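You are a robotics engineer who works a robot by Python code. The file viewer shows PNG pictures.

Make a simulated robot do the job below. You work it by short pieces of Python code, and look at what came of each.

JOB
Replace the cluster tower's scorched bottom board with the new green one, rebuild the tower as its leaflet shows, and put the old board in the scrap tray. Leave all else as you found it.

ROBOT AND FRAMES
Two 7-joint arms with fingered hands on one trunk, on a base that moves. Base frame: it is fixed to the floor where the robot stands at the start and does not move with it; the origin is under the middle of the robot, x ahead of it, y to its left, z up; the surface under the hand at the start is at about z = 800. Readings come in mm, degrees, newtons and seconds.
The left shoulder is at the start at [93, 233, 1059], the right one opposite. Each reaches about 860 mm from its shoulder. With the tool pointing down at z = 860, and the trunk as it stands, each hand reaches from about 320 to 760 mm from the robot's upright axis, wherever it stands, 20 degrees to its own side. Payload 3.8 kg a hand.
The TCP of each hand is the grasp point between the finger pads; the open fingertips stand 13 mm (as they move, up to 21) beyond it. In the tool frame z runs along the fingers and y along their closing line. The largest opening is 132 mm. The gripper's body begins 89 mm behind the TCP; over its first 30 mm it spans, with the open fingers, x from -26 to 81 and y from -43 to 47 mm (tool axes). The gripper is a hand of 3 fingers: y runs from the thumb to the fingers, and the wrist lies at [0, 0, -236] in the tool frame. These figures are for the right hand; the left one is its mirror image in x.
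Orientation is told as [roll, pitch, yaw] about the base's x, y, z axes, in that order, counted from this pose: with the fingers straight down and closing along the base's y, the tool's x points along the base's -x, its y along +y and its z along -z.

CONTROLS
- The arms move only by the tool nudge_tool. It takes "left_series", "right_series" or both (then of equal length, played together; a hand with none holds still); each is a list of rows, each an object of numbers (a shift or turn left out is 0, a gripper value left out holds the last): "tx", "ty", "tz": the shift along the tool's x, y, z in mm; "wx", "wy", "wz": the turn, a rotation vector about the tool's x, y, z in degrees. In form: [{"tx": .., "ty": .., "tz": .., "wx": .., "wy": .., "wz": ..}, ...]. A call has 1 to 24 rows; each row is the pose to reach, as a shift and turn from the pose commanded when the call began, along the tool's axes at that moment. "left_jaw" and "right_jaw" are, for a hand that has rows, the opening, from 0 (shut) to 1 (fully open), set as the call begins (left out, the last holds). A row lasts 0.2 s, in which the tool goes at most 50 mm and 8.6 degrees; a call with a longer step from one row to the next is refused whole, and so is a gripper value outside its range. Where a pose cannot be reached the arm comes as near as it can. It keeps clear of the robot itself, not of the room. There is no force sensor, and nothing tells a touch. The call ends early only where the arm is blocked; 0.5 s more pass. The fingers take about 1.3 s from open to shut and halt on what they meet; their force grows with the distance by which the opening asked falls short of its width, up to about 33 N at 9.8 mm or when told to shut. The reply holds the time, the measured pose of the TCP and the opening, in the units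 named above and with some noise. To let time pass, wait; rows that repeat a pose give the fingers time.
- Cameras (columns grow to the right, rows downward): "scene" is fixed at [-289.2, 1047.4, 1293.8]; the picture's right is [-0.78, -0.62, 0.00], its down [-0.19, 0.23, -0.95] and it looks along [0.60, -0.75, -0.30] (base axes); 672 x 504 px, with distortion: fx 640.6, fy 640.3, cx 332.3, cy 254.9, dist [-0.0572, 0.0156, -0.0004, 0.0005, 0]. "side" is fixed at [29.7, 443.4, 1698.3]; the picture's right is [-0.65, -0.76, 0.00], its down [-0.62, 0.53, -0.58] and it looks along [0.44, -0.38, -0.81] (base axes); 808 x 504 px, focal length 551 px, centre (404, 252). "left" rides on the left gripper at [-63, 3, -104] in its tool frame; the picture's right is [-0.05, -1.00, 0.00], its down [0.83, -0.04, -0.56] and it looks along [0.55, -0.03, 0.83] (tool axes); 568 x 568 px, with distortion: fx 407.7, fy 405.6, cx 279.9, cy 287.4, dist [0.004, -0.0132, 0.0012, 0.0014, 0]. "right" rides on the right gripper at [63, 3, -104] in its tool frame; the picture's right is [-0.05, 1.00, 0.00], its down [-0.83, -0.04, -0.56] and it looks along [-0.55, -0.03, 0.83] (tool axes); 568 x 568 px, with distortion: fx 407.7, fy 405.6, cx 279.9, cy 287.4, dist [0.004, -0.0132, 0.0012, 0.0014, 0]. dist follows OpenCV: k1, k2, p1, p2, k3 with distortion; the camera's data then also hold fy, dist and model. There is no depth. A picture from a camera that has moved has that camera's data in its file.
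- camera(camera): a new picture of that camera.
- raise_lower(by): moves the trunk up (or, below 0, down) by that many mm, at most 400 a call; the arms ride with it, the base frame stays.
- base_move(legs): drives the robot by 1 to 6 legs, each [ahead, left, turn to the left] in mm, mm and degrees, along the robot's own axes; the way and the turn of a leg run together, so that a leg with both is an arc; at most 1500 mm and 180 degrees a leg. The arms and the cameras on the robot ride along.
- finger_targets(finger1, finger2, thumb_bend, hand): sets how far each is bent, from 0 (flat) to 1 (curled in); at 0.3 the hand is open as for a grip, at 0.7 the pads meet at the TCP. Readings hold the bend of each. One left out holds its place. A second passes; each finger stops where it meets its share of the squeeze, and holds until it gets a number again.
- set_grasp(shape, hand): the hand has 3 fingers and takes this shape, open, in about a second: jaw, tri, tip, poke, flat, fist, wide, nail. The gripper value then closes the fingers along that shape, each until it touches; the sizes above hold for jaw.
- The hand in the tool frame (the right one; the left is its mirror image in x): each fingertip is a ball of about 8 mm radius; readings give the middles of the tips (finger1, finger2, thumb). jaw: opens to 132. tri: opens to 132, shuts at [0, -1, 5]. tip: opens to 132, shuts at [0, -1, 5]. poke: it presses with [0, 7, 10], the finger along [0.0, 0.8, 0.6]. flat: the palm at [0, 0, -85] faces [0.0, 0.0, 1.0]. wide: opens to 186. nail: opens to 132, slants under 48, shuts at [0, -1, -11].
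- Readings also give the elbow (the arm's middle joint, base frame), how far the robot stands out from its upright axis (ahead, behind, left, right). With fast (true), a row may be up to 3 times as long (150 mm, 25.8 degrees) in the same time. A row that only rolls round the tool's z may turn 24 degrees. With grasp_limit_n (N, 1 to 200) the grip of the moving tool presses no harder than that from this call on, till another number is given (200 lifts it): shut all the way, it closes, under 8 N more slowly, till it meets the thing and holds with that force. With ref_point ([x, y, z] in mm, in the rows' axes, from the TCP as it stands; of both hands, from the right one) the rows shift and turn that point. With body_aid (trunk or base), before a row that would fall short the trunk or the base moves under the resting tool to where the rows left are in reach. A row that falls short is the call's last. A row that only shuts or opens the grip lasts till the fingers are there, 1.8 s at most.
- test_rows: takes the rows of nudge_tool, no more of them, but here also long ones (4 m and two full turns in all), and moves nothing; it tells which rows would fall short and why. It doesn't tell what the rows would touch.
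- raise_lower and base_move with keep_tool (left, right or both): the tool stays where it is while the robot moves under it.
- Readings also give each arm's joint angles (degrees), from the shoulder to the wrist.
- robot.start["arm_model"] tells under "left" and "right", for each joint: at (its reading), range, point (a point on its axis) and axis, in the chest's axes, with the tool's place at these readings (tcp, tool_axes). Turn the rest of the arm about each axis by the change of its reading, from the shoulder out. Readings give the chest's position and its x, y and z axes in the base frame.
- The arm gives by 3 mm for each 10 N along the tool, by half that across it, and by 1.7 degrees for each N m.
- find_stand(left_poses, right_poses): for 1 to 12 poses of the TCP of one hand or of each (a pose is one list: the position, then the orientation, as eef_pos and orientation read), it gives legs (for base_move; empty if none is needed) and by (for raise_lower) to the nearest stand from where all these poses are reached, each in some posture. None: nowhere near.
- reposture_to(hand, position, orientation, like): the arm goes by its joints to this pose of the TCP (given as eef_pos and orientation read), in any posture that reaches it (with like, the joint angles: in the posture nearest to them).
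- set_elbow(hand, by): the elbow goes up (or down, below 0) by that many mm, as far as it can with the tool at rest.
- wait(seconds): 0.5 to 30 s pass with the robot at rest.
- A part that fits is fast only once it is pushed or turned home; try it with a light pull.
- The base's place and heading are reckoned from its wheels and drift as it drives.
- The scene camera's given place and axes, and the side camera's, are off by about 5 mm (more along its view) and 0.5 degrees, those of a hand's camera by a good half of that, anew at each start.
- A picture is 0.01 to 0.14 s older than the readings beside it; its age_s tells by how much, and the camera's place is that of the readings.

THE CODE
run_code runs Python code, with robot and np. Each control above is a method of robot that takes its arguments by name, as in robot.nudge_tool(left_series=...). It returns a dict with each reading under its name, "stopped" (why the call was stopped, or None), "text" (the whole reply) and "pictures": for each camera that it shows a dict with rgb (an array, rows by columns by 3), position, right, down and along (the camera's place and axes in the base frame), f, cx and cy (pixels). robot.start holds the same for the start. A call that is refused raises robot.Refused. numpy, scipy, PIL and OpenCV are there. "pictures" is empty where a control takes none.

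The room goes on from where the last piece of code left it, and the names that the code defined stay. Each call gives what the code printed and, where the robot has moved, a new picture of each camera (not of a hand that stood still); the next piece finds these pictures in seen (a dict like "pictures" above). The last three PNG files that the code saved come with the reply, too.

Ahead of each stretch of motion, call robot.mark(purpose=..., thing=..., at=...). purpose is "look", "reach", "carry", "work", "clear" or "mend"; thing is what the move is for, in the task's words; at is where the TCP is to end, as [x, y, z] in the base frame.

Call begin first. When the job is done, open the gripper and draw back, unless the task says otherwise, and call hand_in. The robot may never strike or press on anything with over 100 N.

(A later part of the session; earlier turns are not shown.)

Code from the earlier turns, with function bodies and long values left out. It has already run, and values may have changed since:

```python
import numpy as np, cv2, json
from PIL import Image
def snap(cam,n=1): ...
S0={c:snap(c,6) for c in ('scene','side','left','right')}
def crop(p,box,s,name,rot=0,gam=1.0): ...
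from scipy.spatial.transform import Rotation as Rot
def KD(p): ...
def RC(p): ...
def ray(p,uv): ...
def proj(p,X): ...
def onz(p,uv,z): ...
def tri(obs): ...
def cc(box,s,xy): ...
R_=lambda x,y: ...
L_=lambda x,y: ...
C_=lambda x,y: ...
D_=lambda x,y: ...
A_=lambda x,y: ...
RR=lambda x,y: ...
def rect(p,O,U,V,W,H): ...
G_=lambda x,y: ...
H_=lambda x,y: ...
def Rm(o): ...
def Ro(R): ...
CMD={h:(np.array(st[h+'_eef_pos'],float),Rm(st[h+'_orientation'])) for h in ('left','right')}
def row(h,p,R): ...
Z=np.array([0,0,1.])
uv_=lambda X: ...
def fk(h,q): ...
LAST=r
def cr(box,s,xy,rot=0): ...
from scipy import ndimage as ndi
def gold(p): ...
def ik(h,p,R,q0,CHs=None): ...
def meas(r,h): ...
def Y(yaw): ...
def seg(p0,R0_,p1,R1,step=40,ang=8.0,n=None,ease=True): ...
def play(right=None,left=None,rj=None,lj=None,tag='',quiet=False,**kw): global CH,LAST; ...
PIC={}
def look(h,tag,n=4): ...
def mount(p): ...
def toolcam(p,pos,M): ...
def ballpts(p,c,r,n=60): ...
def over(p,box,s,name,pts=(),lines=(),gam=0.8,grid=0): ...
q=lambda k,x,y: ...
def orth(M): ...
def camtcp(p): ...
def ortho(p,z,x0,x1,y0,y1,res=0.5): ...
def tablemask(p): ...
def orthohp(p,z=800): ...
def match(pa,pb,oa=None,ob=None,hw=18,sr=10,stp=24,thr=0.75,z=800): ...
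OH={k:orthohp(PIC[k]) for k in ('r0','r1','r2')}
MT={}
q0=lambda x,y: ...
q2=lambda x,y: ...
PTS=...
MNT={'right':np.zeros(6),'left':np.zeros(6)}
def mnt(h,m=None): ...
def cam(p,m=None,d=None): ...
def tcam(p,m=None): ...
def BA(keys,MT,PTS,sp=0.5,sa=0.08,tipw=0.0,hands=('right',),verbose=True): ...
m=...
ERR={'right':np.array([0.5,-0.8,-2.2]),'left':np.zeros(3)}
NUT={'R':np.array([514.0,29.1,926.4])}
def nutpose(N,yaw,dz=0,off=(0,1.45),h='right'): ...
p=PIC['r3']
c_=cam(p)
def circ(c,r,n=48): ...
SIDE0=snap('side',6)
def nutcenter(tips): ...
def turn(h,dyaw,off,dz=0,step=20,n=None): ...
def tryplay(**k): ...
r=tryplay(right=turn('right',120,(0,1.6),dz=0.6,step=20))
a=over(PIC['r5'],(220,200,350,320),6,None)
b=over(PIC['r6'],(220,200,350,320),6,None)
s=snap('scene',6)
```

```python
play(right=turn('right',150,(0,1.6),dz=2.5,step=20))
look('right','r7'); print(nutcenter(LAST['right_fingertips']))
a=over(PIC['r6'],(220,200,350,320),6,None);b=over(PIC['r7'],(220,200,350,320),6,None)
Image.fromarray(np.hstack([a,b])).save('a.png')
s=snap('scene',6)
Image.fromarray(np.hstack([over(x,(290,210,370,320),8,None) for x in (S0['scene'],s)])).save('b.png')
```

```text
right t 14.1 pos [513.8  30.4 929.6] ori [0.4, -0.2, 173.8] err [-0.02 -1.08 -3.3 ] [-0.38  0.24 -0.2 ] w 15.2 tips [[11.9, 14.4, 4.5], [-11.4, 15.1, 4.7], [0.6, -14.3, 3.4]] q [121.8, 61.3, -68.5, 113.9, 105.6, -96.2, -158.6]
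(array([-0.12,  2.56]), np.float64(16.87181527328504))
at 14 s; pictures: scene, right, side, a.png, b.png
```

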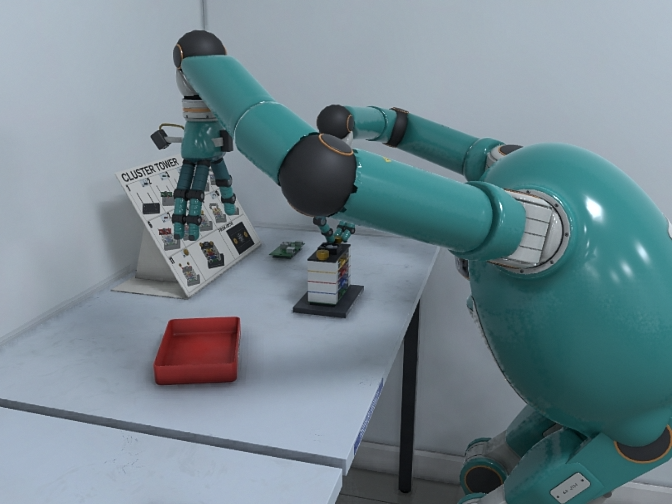

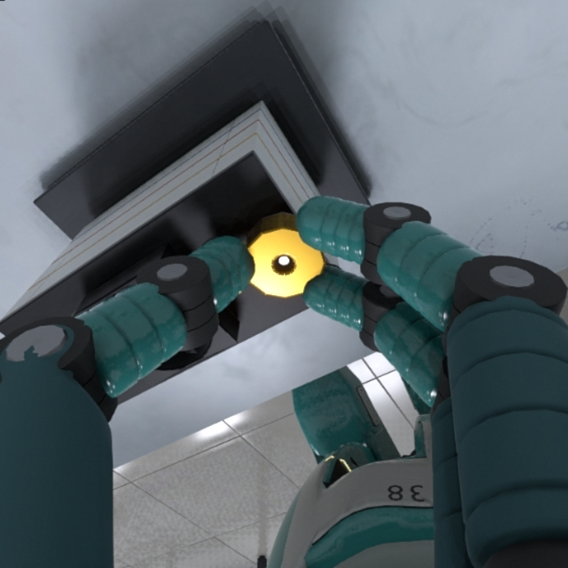

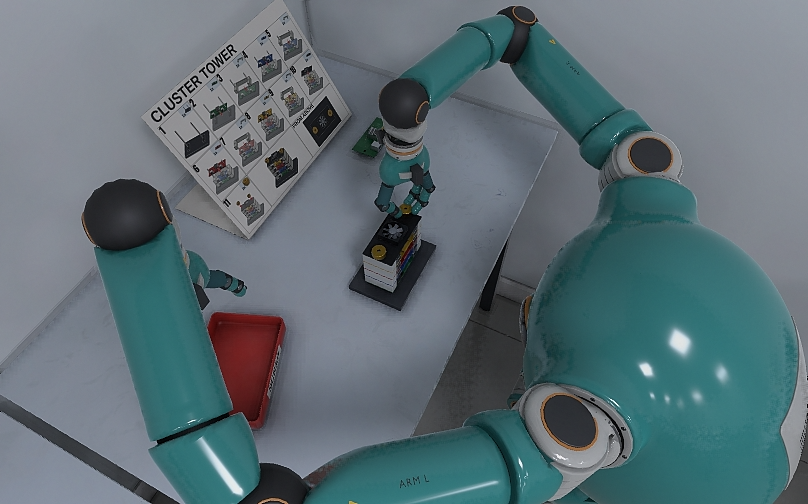

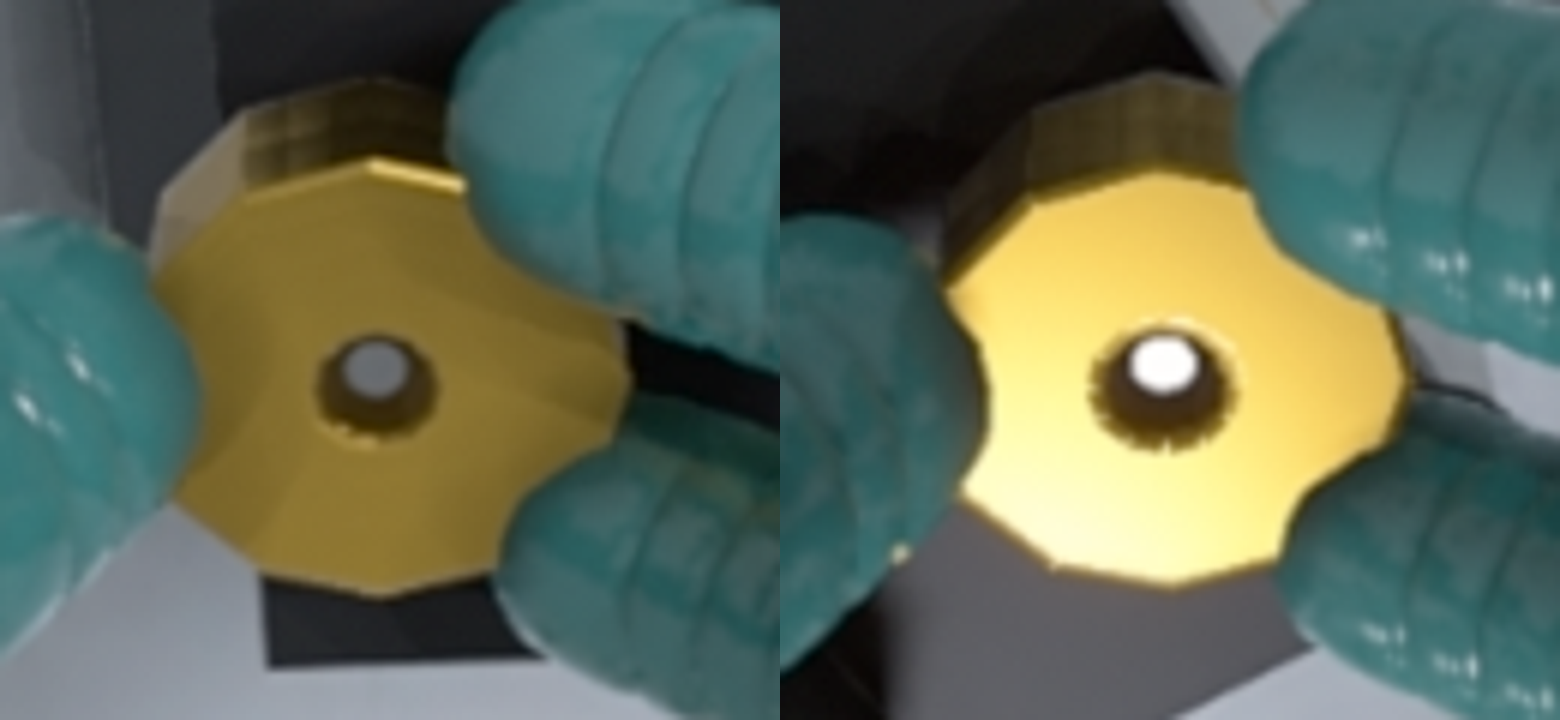

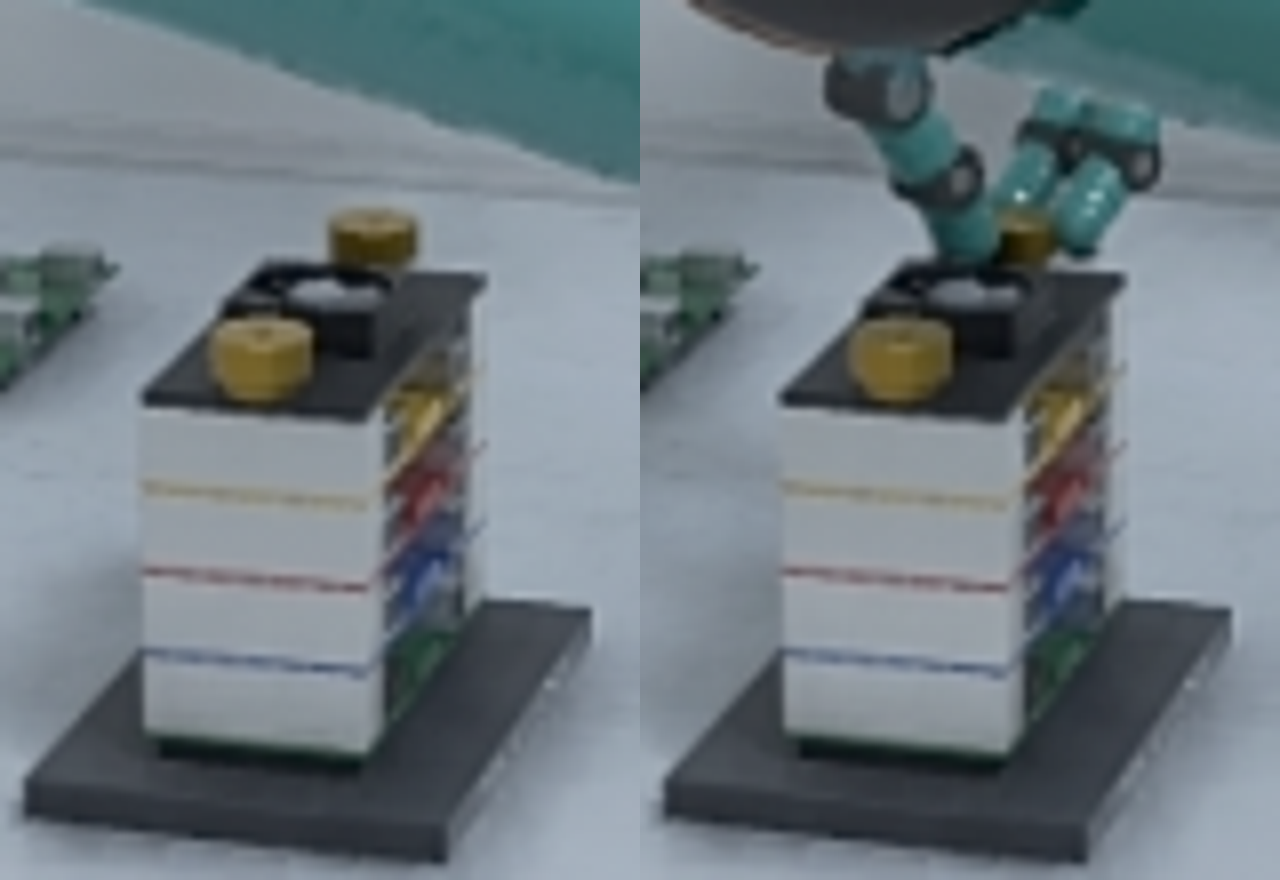

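```python
def samp(p,uv,ch=None):
    a=p['rgb'].astype(np.float32); a=a.mean(2) if ch is None else (a@np.array(ch,np.float32))
    return ndi.map_coordinates(a,[uv[...,1],uv[...,0]],order=3,mode='nearest')
ims=[]
for k in ('r3','r4','r5','r6','r7'):
    p=PIC[k]; a=p['rgb'].astype(float); sub=a[250:278,270:298]
    bl=sub[...,2]-0.25*sub[...,0]; c0=np.array(ndi.center_of_mass(np.clip(bl-0.6*bl.max(),0,None)))[::-1]+[270,250]
    ims.append(over(p,(268,248,300,280),10,None,pts=[c0]))
    print(k,c0, tcam(p)['position'], onz(tcam(p),c0,2.0))
Image.fromarray(np.hstack(ims)).save('a.png')
for k in ('r3','r4','r5','r6','r7'): print(k,cam(PIC[k])['T'][0],PIC[k]['tcp'][0],PIC[k]['cmd'][0])
```

```text
r3 [283.17 261.43] [  62.16    3.53 -104.26] [0.49 1.55 2.  ]
r4 [282.75 262.29] [  62.16    3.53 -104.26] [0.2  1.41 2.  ]
r5 [282.66 262.5 ] [  62.16    3.53 -104.26] [0.13 1.38 2.  ]
r6 [282.19 261.03] [  62.16    3.53 -104.26] [0.65 1.26 2.  ]
r7 [283.52 260.2 ] [  62.16    3.53 -104.26] [0.92 1.67 2.  ]
r3 [512.98  28.57 928.6 ] [512.6  29.5 928.6] [512.24  30.63 929.8 ]
r4 [513.27  28.73 928.7 ] [512.9  29.6 928.7] [512.24  30.63 929.8 ]
r5 [512.99  28.88 928.94] [512.1  28.8 928.2] [512.06  30.05 929.8 ]
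r6 [514.34  27.99 930.1 ] [513.7  27.2 928.9] [514.3   28.42 930.4 ]
r7 [515.47  29.63 929.42] [513.8  30.4 929.6] [513.82  31.48 932.9 ]
at 14 s; pictures: a.png
```

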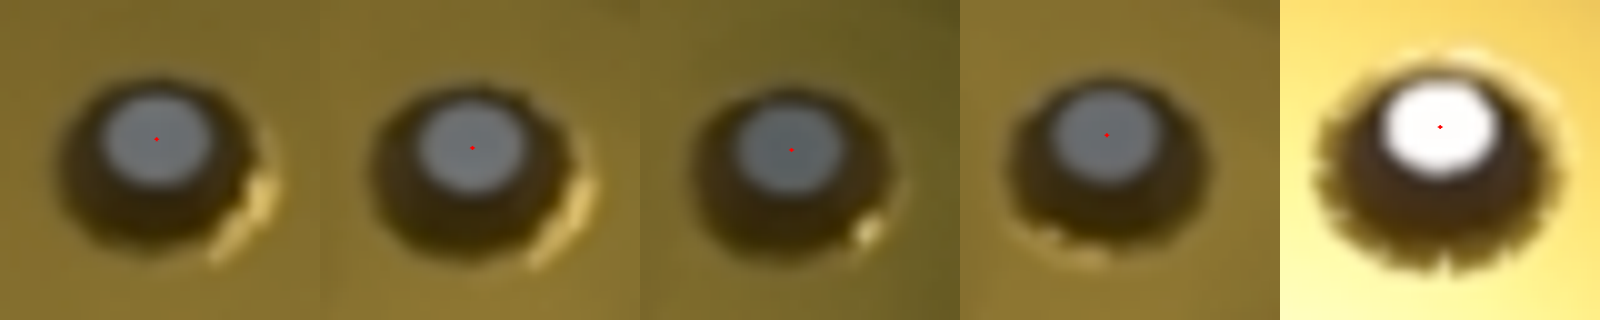

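```python
ERR['right']=np.array([0.3,-1.1,-1.2])
def rewind(h,N,yaw0,yaw1,dz,off=(0,1.6),lift=9,jaw=0.22,step=23.5):
    n=int(np.ceil(abs(yaw1-yaw0)/step)); rows=[nutpose(N,yaw0,dz,off,h),nutpose(N,yaw0,dz+2,off,h)]
    for k in range(1,n+1):
        l=lift*min(1,(k+0.6)/2.2,(n-k)/2.0+0.25)
        rows.append(nutpose(N,yaw0+(yaw1-yaw0)*k/n,dz+l,off,h))
    rows.append(nutpose(N,yaw1,dz,off,h))
    return play(**{h:rows,('rj' if h=='right' else 'lj'):jaw},tag='rewind')
def grip(h,f=25,tag='grip'):
    return play(**{h:[CMD[h]],('rj' if h=='right' else 'lj'):0.0},grasp_limit_n=f,tag=tag)
NUT['R']=np.array([514.0,29.0,927.2])
robot.mark(purpose='work',thing='right nut',at=[514,29,929])
rewind('right',NUT['R'],174,-130,0.5); look('right','r8')
grip('right'); look('right','r9')
play(right=turn('right',310,(0,1.6),dz=2.2,step=22.5)); look('right','r10')
Image.fromarray(np.hstack([over(PIC[k],(230,210,340,310),4.5,None) for k in ('r8','r9','r10')])).save('a.png')
for k in ('r8','r9','r10'): print(k,cam(PIC[k])['T'][0],PIC[k]['tcp'][0],PIC[k]['cmd'][0])
```

```text
Traceback (most recent call last):
  File "code20", line 14, in <module>
    rewind('right',NUT['R'],174,-130,0.5); look('right','r8')
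    ~~~~~~^^^^^^^^^^^^^^^^^^^^^^^^^^^^^^^
  File "code20", line 9, in rewind
    return play(**{h:rows,('rj' if h=='right' else 'lj'):jaw},tag='rewind')
  File "code10", line 25, in play
    r=robot.nudge_tool(**args); LAST=r
Refused: row 3 steps farther than a row can; nothing moved
at 14 s; pictures: scene, side
```

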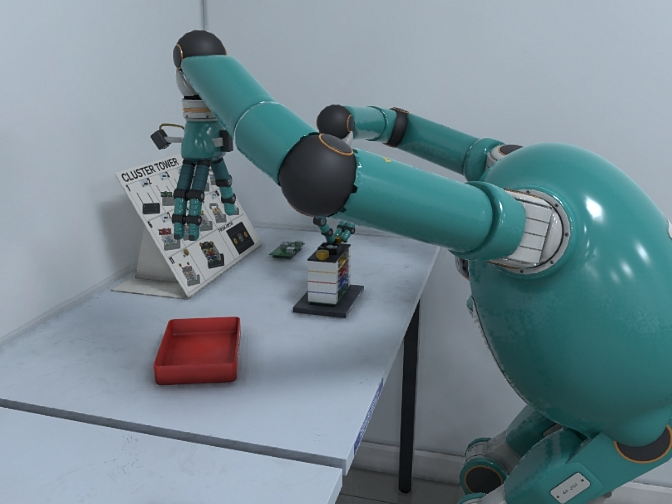

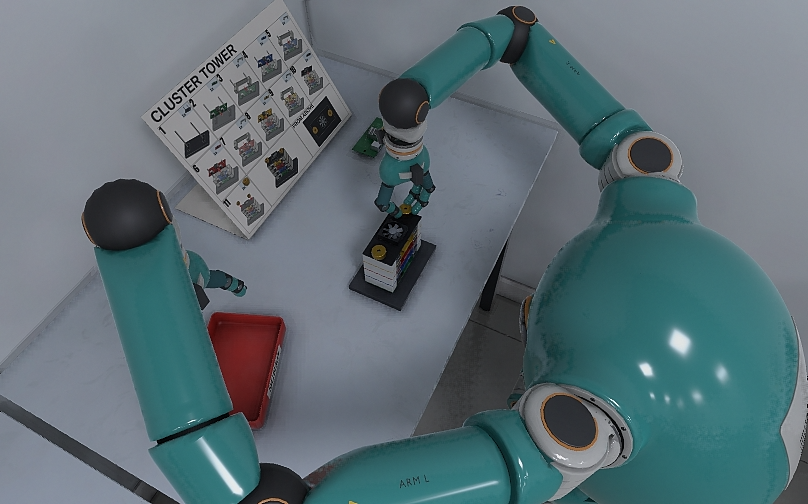

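```python
def rewind(h,N,yaw0,yaw1,dz,off=(0,1.6),lift=9,jaw=0.22,step=23.5,dz0=None):
    s=np.sign(yaw1-yaw0); dz0=dz if dz0 is None else dz0
    rows=[nutpose(N,yaw0,dz0,off,h),nutpose(N,yaw0,dz0+1.5,off,h)]
    ya,yb=yaw0+8*s,yaw1-8*s; n=int(np.ceil(abs(yb-ya)/step))
    rows+=[nutpose(N,ya+(yb-ya)*k/n,dz+lift,off,h) for k in range(n+1)]
    rows.append(nutpose(N,yaw1,dz,off,h))
    return play(**{h:rows,('rj' if h=='right' else 'lj'):jaw},tag='rewind')
rewind('right',NUT['R'],174,-130,0.5); look('right','r8',8)
def tipc(p,box=(265,243,303,283)):
    a=p['rgb'].astype(float); sub=a[box[1]:box[3],box[0]:box[2]]
    bl=sub[...,2]-0.25*sub[...,0]; return np.array(ndi.center_of_mass(np.clip(bl-0.6*bl.max(),0,None)))[::-1]+box[:2]
Image.fromarray(np.hstack([over(PIC[k],(258,238,310,290),14,None,pts=[tipc(PIC[k])]) for k in ('r3','r8')])).save('a.png')
print(cam(PIC['r8'])['T'][0])
```

```text
rewind right t 18.0 pos [512.7  30.2 930.4] ori [0.1, 0.1, -130.2] err [ 0.23 -0.93  0.3 ] [ 0.01 -0.14 -0.2 ] w 29.9 tips [[13.0, 23.6, 5.8], [-12.3, 23.2, 5.7], [-0.4, -23.4, 3.3]] q [147.1, 63.3, -101.2, 114.7, 116.2, -76.4, 138.6]
[514.03  29.74 929.77]
at 18 s; pictures: scene, right, side, a.png
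```

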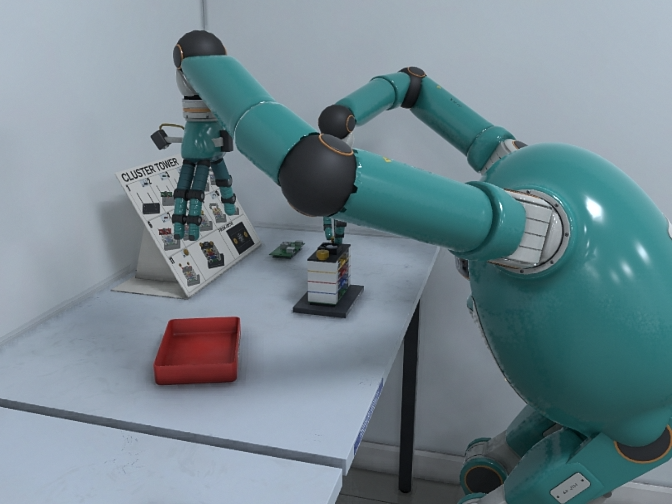

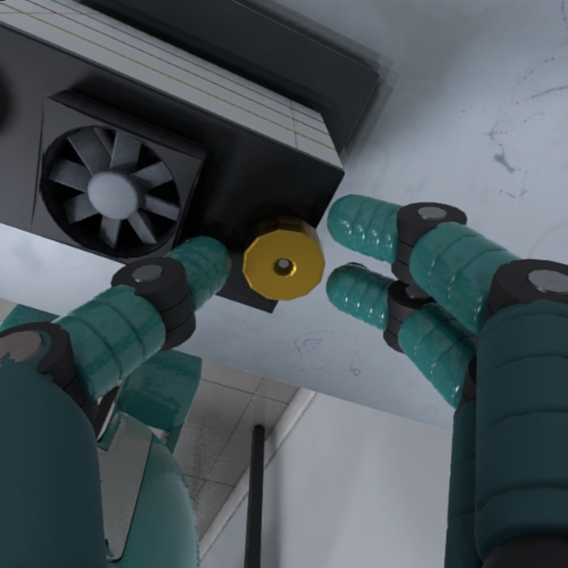

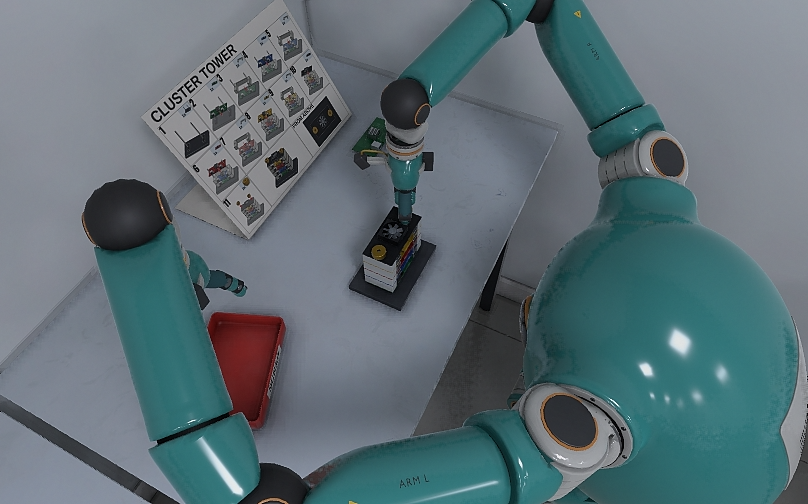

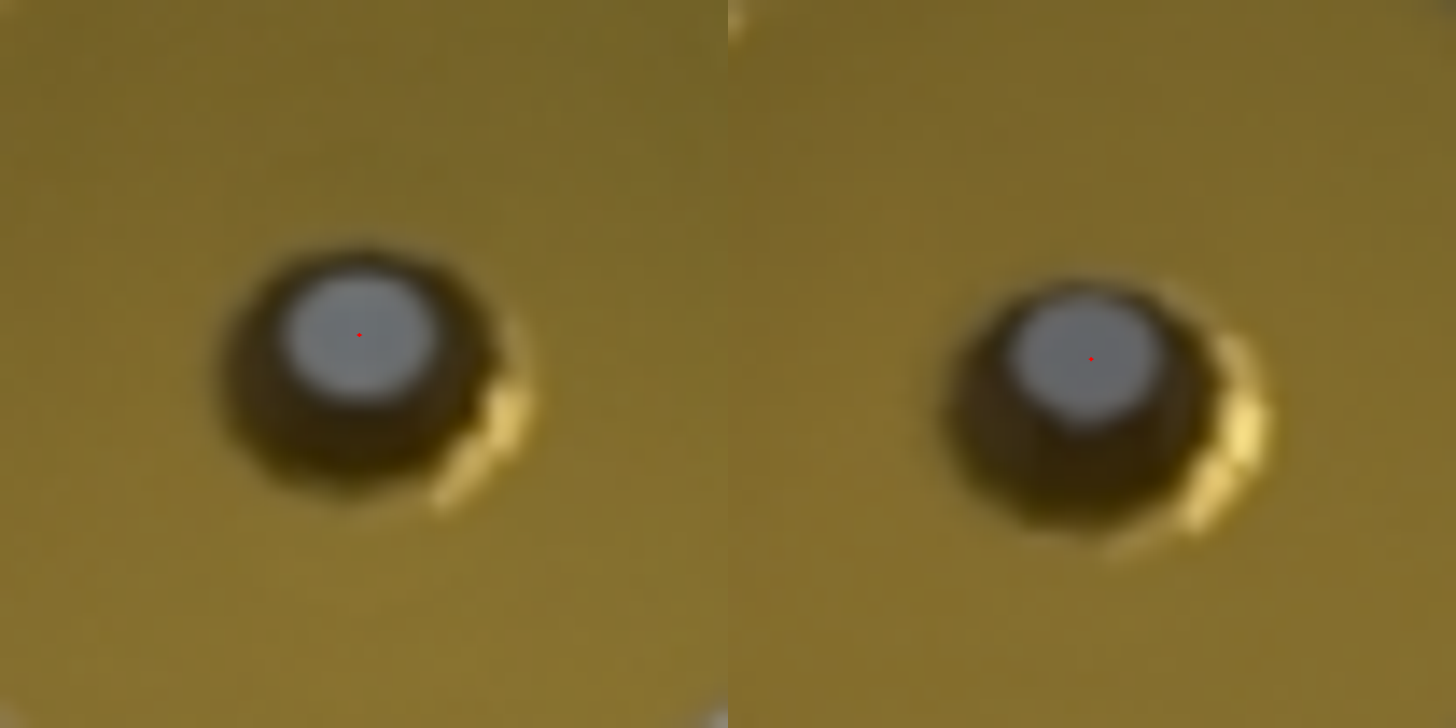

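```python
grip('right'); look('right','r9')
play(right=turn('right',310,(0,1.6),dz=2.2,step=22.5)); look('right','r10')
Image.fromarray(np.hstack([over(PIC[k],(230,210,340,310),6,None) for k in ('r9','r10')])).save('a.png')
for k in ('r9','r10'): print(k,cam(PIC[k])['T'][0],PIC[k]['tcp'][0],PIC[k]['cmd'][0],tipc(PIC[k]))
```

```text
grip right t 19.1 pos [512.2  31.2 929.4] ori [0.1, 0.1, -130.0] err [-0.27  0.07 -0.7 ] [ 0.01 -0.14 -0.  ] w 17.1 tips [[11.5, 14.9, 4.8], [-11.8, 16.8, 5.1], [-0.2, -16.5, 4.4]] q [147.0, 63.3, -101.1, 114.7, 116.1, -76.4, 138.4]
 right t 22.4 pos [516.2  31.4 929.9] ori [0.3, 0.2, -179.7] err [ 2.5 -0.3 -2.4] [-0.3 -0.2  0.3] w 16.8 tips [[11.9, 13.6, 4.3], [-11.8, 16.8, 5.1], [0.2, -15.3, 2.6]] q [121.8, 61.3, -68.2, 113.8, 105.4, -96.5, -165.0]
r9 [514.38  31.09 929.75] [512.2  31.2 929.4] [512.47  31.13 930.1 ] [285.24 264.05]
r10 [517.33  30.72 929.38] [516.2  31.4 929.9] [513.7  31.7 932.3] [285.17 265.61]
at 22 s; pictures: scene, right, side, a.png
```

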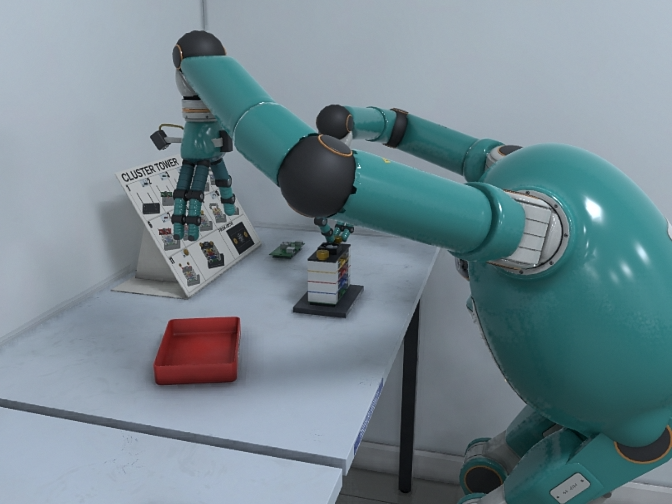

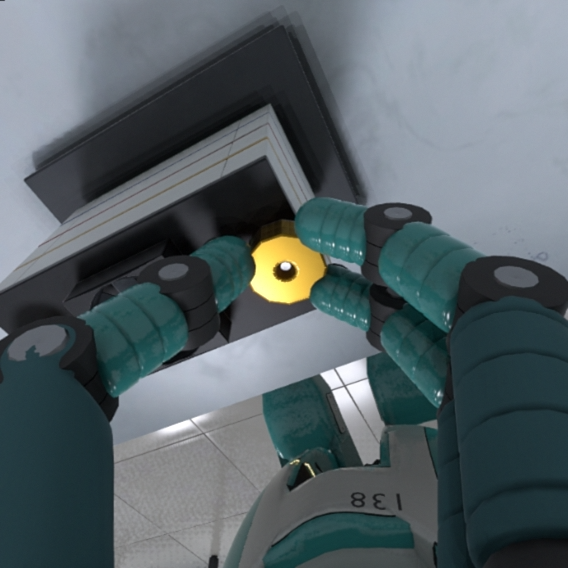

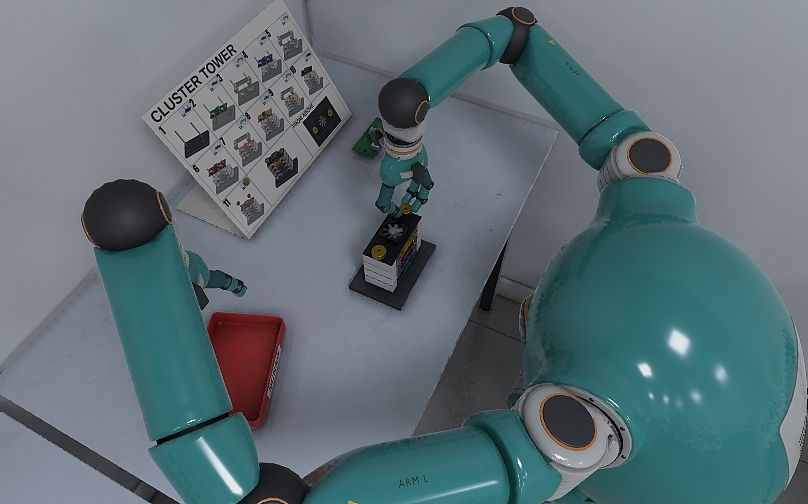

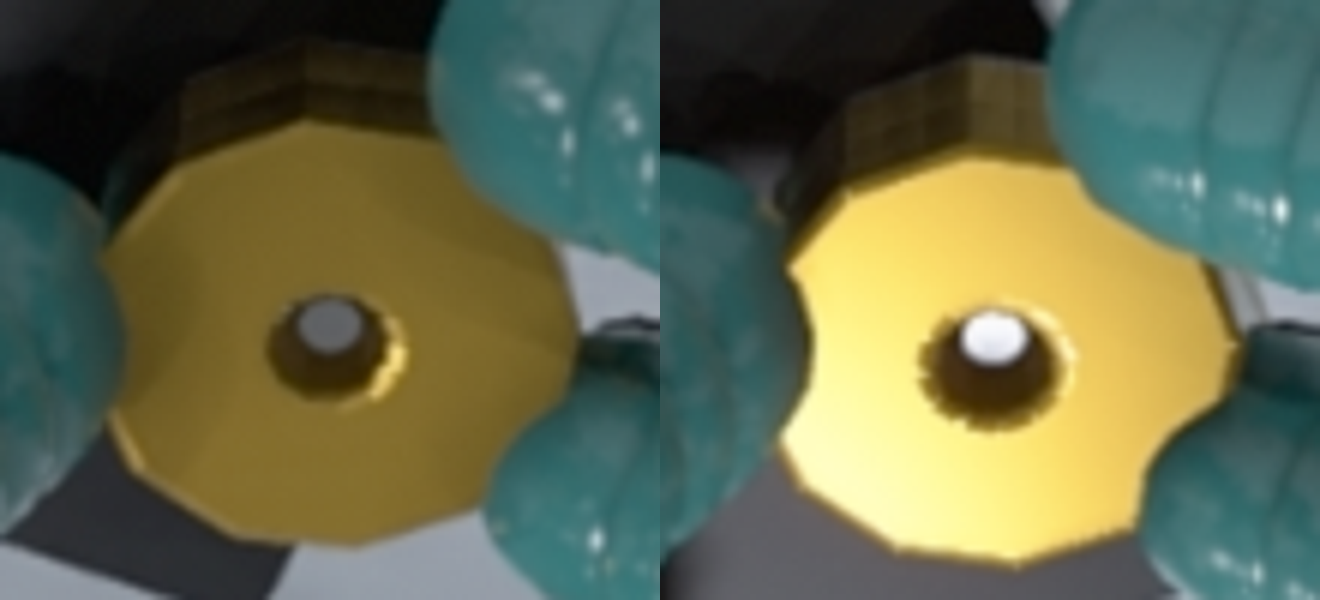

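```python
def shift(pa,pb,box):
    g=lambda p:p['rgb'].astype(np.float32).mean(2)[box[1]:box[3],box[0]:box[2]]
    a,b=g(pa),g(pb); hp=lambda x:cv2.GaussianBlur(x,(0,0),0.8)-cv2.GaussianBlur(x,(0,0),4)
    W=np.eye(2,3,dtype=np.float32)
    cc_,W=cv2.findTransformECC(hp(a),hp(b),W,cv2.MOTION_TRANSLATION,(3,100,1e-6),None,1); return W[:,2],round(cc_,2)
def towercheck():
    s=snap('side',4); c=snap('scene',4)
    out=[]
    for nm,a,b,bx in (('side FL',S0['side'],s,(343,278,363,298)),('side NL',S0['side'],s,(390,298,410,316)),('side NR',S0['side'],s,(426,236,444,256)),('scene FL',S0['scene'],c,(287,300,305,318)),('scene NL',S0['scene'],c,(336,308,356,324)),('scene NR',S0['scene'],c,(354,280,372,298))):
        try: out.append((nm,)+shift(a,b,bx))
        except Exception as e: out.append((nm,'x'))
    print(out)
towercheck()
keys=['r0','r1','r2','r3','r5','r6','r7','r8','r9','r10']
for k in keys:
    if k not in OH: OH[k]=orthohp(PIC[k])
for k in keys[3:]:
    for a in ('r0','r1'):
        ua,ub=match(PIC[a],PIC[k],OH[a],OH[k]); MT[a,k]=(ua[:60],ub[:60]) if len(ua)<=60 else (ua[::len(ua)//40],ub[::len(ua)//40]); print(a,k,len(ua),end='; ')
m,zt,d,c=BA(keys,MT,PTS,tipw=0.5,sp=0.7,sa=0.1)
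for k in keys[3:]: print(k,onz(c[k],tipc(PIC[k]),926.4),c[k]['T'][0],c[k]['T'][0]-PIC[k]['tcp'][0])
```

```text
[('side FL', array([ 0.04, -0.05], dtype=float32), 1.0), ('side NL', array([ 0.14, -0.22], dtype=float32), 0.99), ('side NR', array([-0.06, -0.18], dtype=float32), 0.99), ('scene FL', array([ 0.02, -0.06], dtype=float32), 1.0), ('scene NL', array([ 0.05, -0.07], dtype=float32), 1.0), ('scene NR', array([-0.19, -0.04], dtype=float32), 1.0)]
r0 r3 15; r1 r3 40; r0 r5 28; r1 r5 21; r0 r6 43; r1 r6 37; r0 r7 17; r1 r7 21; r0 r8 17; r1 r8 38; r0 r9 19; r1 r9 35; r0 r10 21; r1 r10 20; mount {'right': array([-1.42,  0.63,  0.35, -0.05, -0.03, -0.07]), 'left': array([0., 0., 0., 0., 0., 0.])} sd [0.39 0.44 1.31 0.04 0.05 0.29 1.52] zt 800.8858535607392 medres 0.23833161165587313
   r0 [-0.39 -0.27 -0.08 -0.08  0.02 -0.04] true-cmd [ 1.    0.68 -0.21] [-0.1   0.05 -0.01]
   r1 [ 0.36  0.47  0.33  0.08 -0.18  0.05] true-cmd [ 1.65  0.97 -0.44] [-0.15 -0.01  0.11]
   r2 [ 0.26 -0.47  0.08 -0.07 -0.03 -0.  ] true-cmd [ 0.84 -1.16 -2.09] [-0.27 -0.12  0.11]
   r3 [ 0.29  0.64  0.12  0.07 -0.02  0.06] true-cmd [ 1.02 -1.41 -1.08] [-0.17 -0.07  0.26]
   r5 [ 0.26  0.11 -0.28  0.    0.06  0.08] true-cmd [ 1.2  -1.06 -1.13] [ 0.14 -0.02  0.18]
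   r6 [ 0.41 -0.52 -0.61 -0.04  0.04 -0.04] true-cmd [ 0.46 -0.96 -0.9 ] [-0.04  0.23  0.17]
   r7 [-0.68  0.53  0.42  0.03 -0.   -0.01] true-cmd [ 0.98 -1.31 -3.06] [-0.49 -0.   -0.11]
   r8 [ 0.01  0.34 -0.28  0.   -0.    0.04] true-cmd [ 1.56 -1.05 -0.61] [ 0.01 -0.17 -0.18]
   r9 [-0.4  -0.6  -0.24 -0.03  0.03 -0.06] true-cmd [ 1.51 -0.64 -0.59] [ 0.07 -0.2   0.02]
   r10 [-0.22 -0.2   0.53 -0.01  0.03 -0.07] true-cmd [ 3.41 -1.18 -2.39] [-0.4  -0.16  0.18]
r3 [514.58  28.55 926.4 ] [513.27  29.21 928.72] [ 0.67 -0.29  0.12]
r5 [514.52  28.61 926.4 ] [513.25  28.99 928.67] [1.15 0.19 0.47]
r6 [514.46  28.61 926.4 ] [514.76  27.46 929.5 ] [1.06 0.26 0.6 ]
r7 [514.21  28.83 926.4 ] [514.8   30.17 929.84] [ 1.   -0.23  0.24]
r8 [514.57  28.36 926.4 ] [514.04  30.08 929.49] [ 1.34 -0.12 -0.91]
r9 [514.7   28.16 926.4 ] [513.99  30.49 929.51] [ 1.79 -0.71  0.11]
r10 [515.01  28.5  926.4 ] [517.11  30.52 929.91] [ 0.91 -0.88  0.01]
at 22 s; pictures: none, as the robot has not moved
```

```python
MNT['right']=m['right'].copy(); ZT=800.8
ERR['right']=np.array([1.0,-1.1,-0.9]); NUT['R']=np.array([514.55,28.55,927.2])
def soft(h,jaw=0.115,tag='grip'):
    return play(**{h:[CMD[h]],('rj' if h=='right' else 'lj'):jaw},tag=tag)
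rewind('right',NUT['R'],180,-130,1.0,dz0=1.4); look('right','r11')
soft('right'); look('right','r12')
play(right=turn('right',310,(0,1.6),dz=2.2,step=22.5)); look('right','r13')
Image.fromarray(np.hstack([over(PIC[k],(230,210,340,310),4.5,None) for k in ('r11','r12','r13')])).save('a.png')
for k in ('r11','r12','r13'): print(k,cam(PIC[k])['T'][0],PIC[k]['tcp'][0],PIC[k]['cmd'][0],tipc(PIC[k]))
```

```text
rewind right t 26.2 pos [513.4  29.8 929.8] ori [0.1, 0.1, -130.2] err [ 1.08 -0.88 -0.5 ] [ 0.01 -0.14 -0.2 ] w 29.4 tips [[12.2, 22.6, 4.4], [-12.6, 22.8, 4.9], [0.5, -22.5, 3.9]] q [148.8, 63.2, -102.9, 114.8, 117.1, -75.6, 138.1]
grip right t 27.7 pos [513.3  31.3 927.9] ori [0.2, 0.1, -130.0] err [ 0.98  0.62 -2.4 ] [-0.05 -0.22 -0.  ] w 20.2 tips [[11.6, 16.9, 3.8], [-11.1, 16.1, 4.1], [-0.2, -16.3, 3.4]] q [148.7, 63.2, -102.9, 114.8, 117.0, -75.6, 137.9]
 right t 31.1 pos [514.2  31.4 931. ] ori [0.1, -0.1, 180.0] err [ 0.65  0.15 -1.5 ] [-0.1  0.1  0. ] w 16.5 tips [[12.7, 15.7, 5.4], [-12.7, 14.9, 5.0], [-0.2, -16.3, 3.4]] q [122.0, 61.5, -68.6, 114.1, 105.7, -95.9, -164.5]
r11 [513.03  29.96 930.7 ] [513.4  29.8 929.8] [512.32  30.68 930.3 ] [285.65 262.71]
r12 [512.85  29.67 927.53] [513.3  31.3 927.9] [512.32  30.68 930.3 ] [287.38 265.12]
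r13 [514.97  30.03 931.22] [514.2  31.4 931. ] [513.55  31.25 932.5 ] [284.35 255.96]
at 31 s; pictures: scene, side, a.png
```

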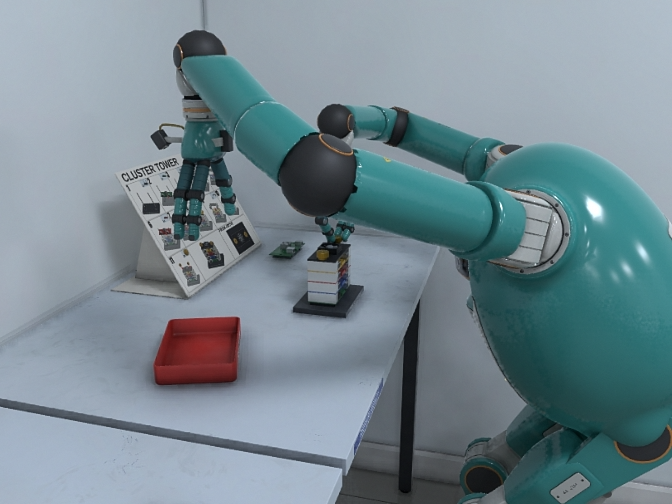

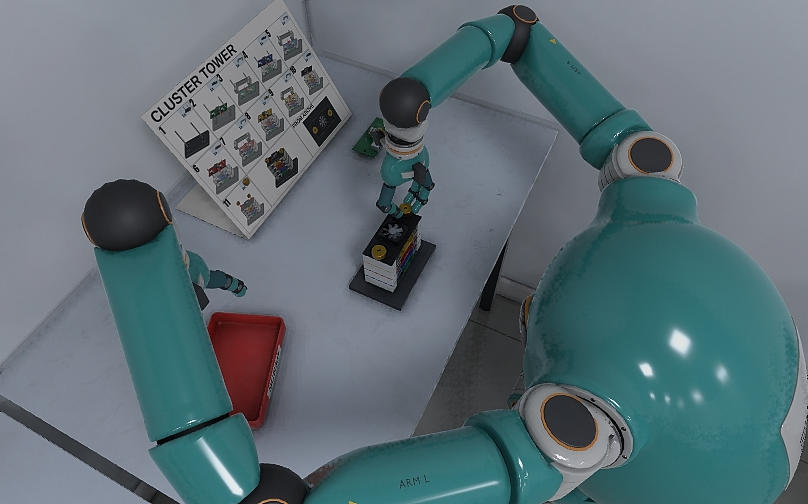

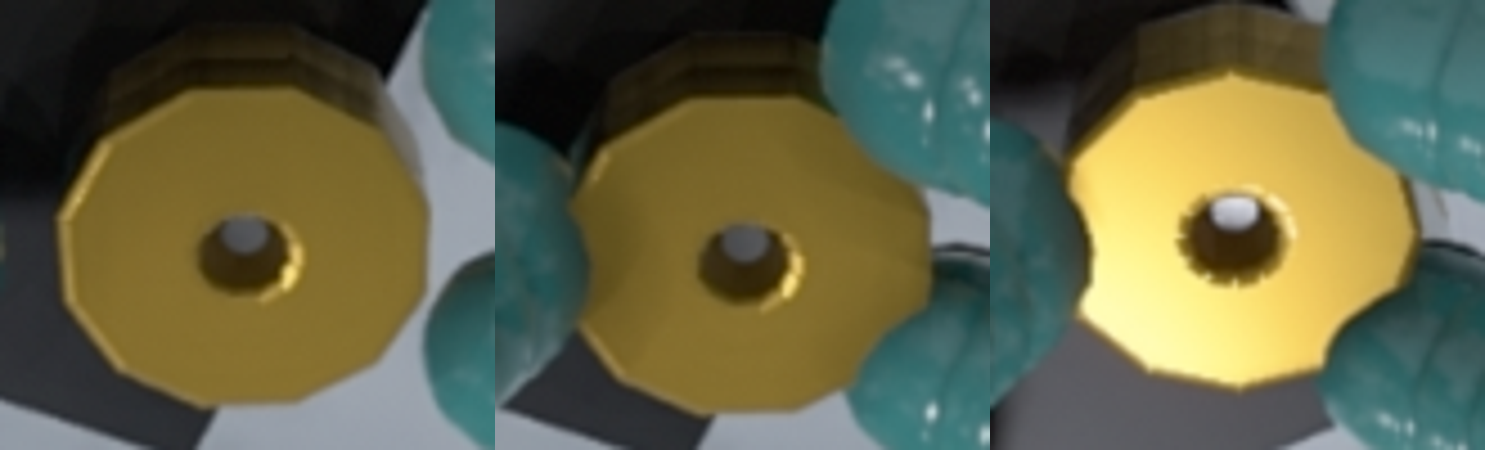

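```python
def nutrow(p):
    # centre of the dark bore in the hand picture
    a=p['rgb'].astype(float)[...,0]; x0,y0=266,240; sub=a[y0:y0+50,x0:x0+38]
    ref=np.median(sub[10:-10]); bl=p['rgb'].astype(float)[y0:y0+50,x0:x0+38]
    m=(sub<0.72*ref)|((bl[...,2]>0.85*bl[...,0]))
    lab,n=ndi.label(m); best=None
    for i in range(1,n+1):
        mm=ndi.binary_fill_holes(lab==i)
        if mm[0].any() or mm[-1].any() or mm[:,0].any() or mm[:,-1].any(): continue
        if best is None or mm.sum()>best.sum(): best=mm
    if best is None: return np.array([np.nan,np.nan])
    return np.array(ndi.center_of_mass(best))[::-1]+[x0,y0]
TURNS={'R':914,'L':0}
def stroke_off(h,key,y0,y1,first=False,pull=2.0):
    dz=0.7*TURNS[key]/360
    if not first: rewind(h,NUT[key],y1,y0,dz,dz0=dz)
    soft(h,0.10)
    play(**{h:turn(h,y1-y0,(0,1.6),dz=0.6,step=22.5)},tag='turn'); TURNS[key]+=y1-y0
    a=look(h,'ta')
    play(**{h:[(CMD[h][0]+Z*pull,CMD[h][1])]},tag='pull'); b=look(h,'tb')
    print('turns',TURNS[key]/360,'nut',nutrow(a),nutrow(b),'nut shift',shift(a,b,(268,245,302,285)),'z',cam(a)['T'][0][2],cam(b)['T'][0][2])
    return a,b
a,b=stroke_off('right','R',-130,180)
Image.fromarray(np.hstack([over(x,(200,140,380,320),4,None) for x in (a,b)])).save('a.png')
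print('lid shift',shift(a,b,(245,145,290,185)))
```

```text
rewind right t 34.9 pos [511.3  30.9 929.8] ori [0.0, -0.3, -130.2] err [-1.02  0.22 -1.28] [-0.23  0.19 -0.2 ] w 28.1 tips [[12.3, 21.3, 5.0], [-11.8, 22.5, 6.1], [0.1, -23.0, 3.5]] q [149.4, 63.1, -103.7, 114.6, 117.7, -75.4, 137.7]
grip right t 36.0 pos [511.3  30.8 929.4] ori [0.1, -0.3, -129.9] err [-1.02  0.12 -1.68] [-0.29  0.12  0.1 ] w 18.2 tips [[11.9, 16.0, 4.2], [-12.5, 16.1, 5.7], [-0.1, -15.6, 3.7]] q [149.3, 63.1, -103.7, 114.6, 117.6, -75.3, 137.5]
turn right t 39.3 pos [513.7  30.9 930.5] ori [0.1, 0.0, 180.0] err [ 0.15 -0.35 -1.18] [-0.1  0.  -0. ] w 15.9 tips [[12.6, 15.5, 4.4], [-11.6, 14.9, 5.2], [-0.1, -15.6, 3.7]] q [124.1, 62.2, -71.1, 114.2, 106.7, -94.2, -165.1]
pull right t 39.7 pos [513.9  30.9 931. ] ori [0.2, -0.1, 180.0] err [ 0.35 -0.35 -2.68] [-0.2  0.1  0. ] w 15.9 tips [[12.6, 15.5, 4.4], [-11.6, 14.9, 5.2], [0.6, -16.3, 3.1]] q [124.2, 62.1, -71.1, 114.1, 106.8, -94.4, -165.1]
turns 3.4 nut [283.16 265.03] [283.31 264.64] nut shift (array([ 0.18, -0.36], dtype=float32), 0.99) z 930.7010262138466 931.1848377404577
lid shift (array([ 0.3, -0. ], dtype=float32), 1.0)
at 40 s; pictures: scene, side, a.png
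```

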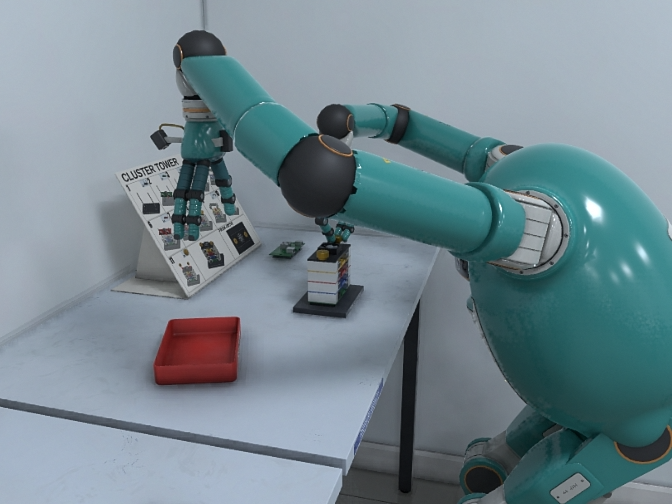

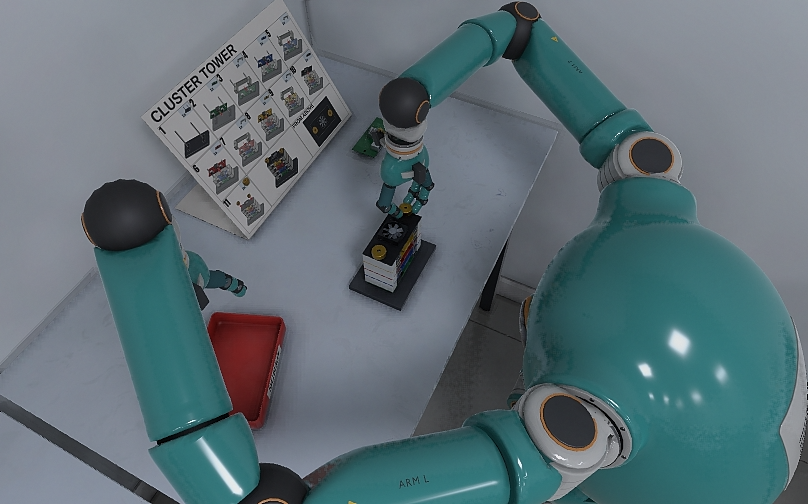

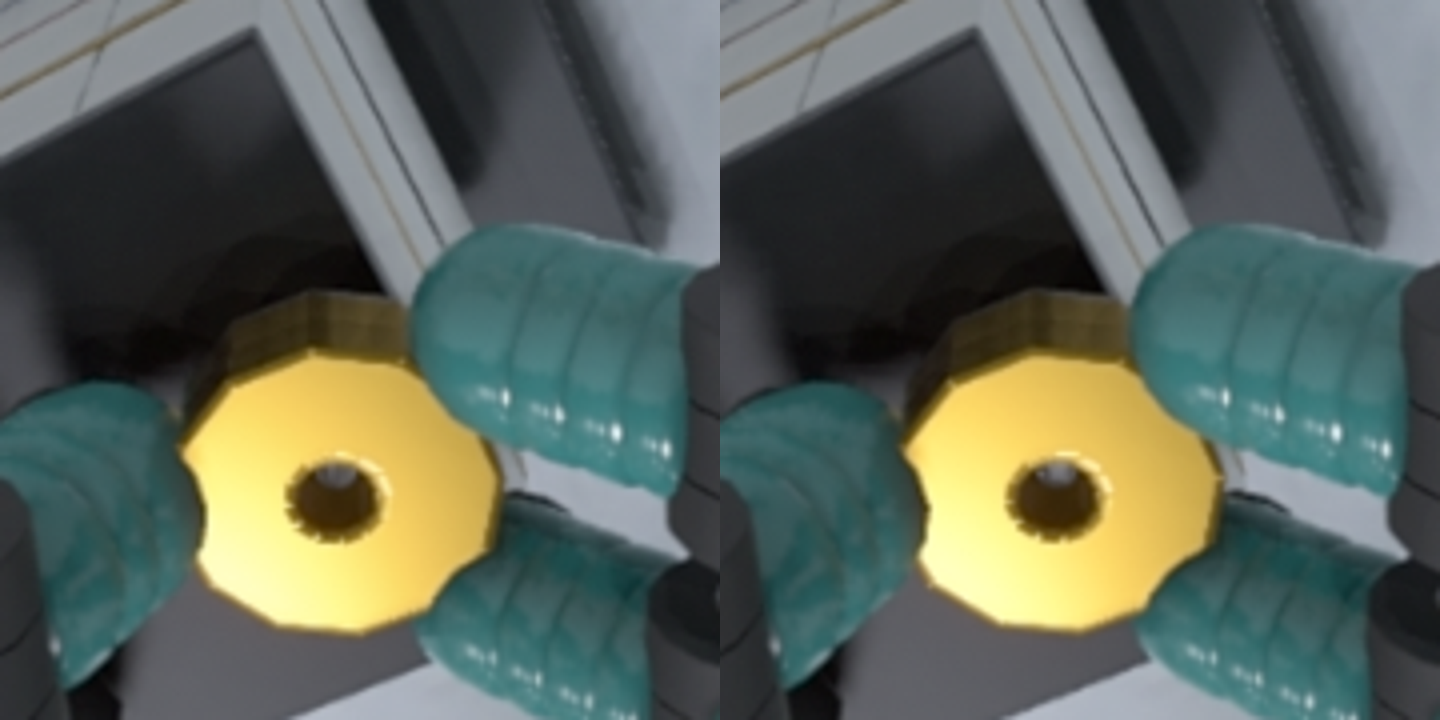

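```python
def stroke_off(h,key,y0,y1,first=False,pull=2.0):
    dz=0.7*TURNS[key]/360
    if not first: rewind(h,NUT[key],y1,y0,dz,dz0=dz)
    soft(h,0.10)
    play(**{h:turn(h,y1-y0,(0,1.6),dz=0.6,step=22.5)},quiet=True); TURNS[key]+=y1-y0
    a=look(h,'ta',2)
    play(**{h:[(CMD[h][0]+Z*pull,CMD[h][1])]},quiet=True); b=look(h,'tb',2)
    rise=(cam(b)['T'][0][2]-cam(a)['T'][0][2]+b['tcp'][0][2]-a['tcp'][0][2])/2
    sh=shift(a,b,(268,245,302,285))[0]
    print('turns %.2f'%(TURNS[key]/360),'nut',nutrow(a),'nut shift',sh,'z',cam(a)['T'][0][2].round(1),'rise',rise.round(2),'t',LAST['clock'])
    return a,b,(rise>1.1 or abs(sh[1])<0.12)
_play=play
def play(*a,**k):
    if k.get('tag') in ('rewind','grip') and QUIET: k['quiet']=True
    return _play(*a,**k)
QUIET=True
for i in range(3):
    a,b,free=stroke_off('right','R',-130,180)
    if free: break
Image.fromarray(np.hstack([over(x,(200,140,380,320),4,None) for x in (a,b)])).save('a.png')
s=snap('scene',6)
Image.fromarray(np.hstack([over(x,(305,220,365,270),11,None) for x in (S0['scene'],s)])).save('b.png')
```

```text
turns 4.26 nut [283.19 266.78] nut shift [0.03 0.11] z 931.1 rise 1.55 t 48.7
at 49 s; pictures: scene, side, a.png, b.png
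```

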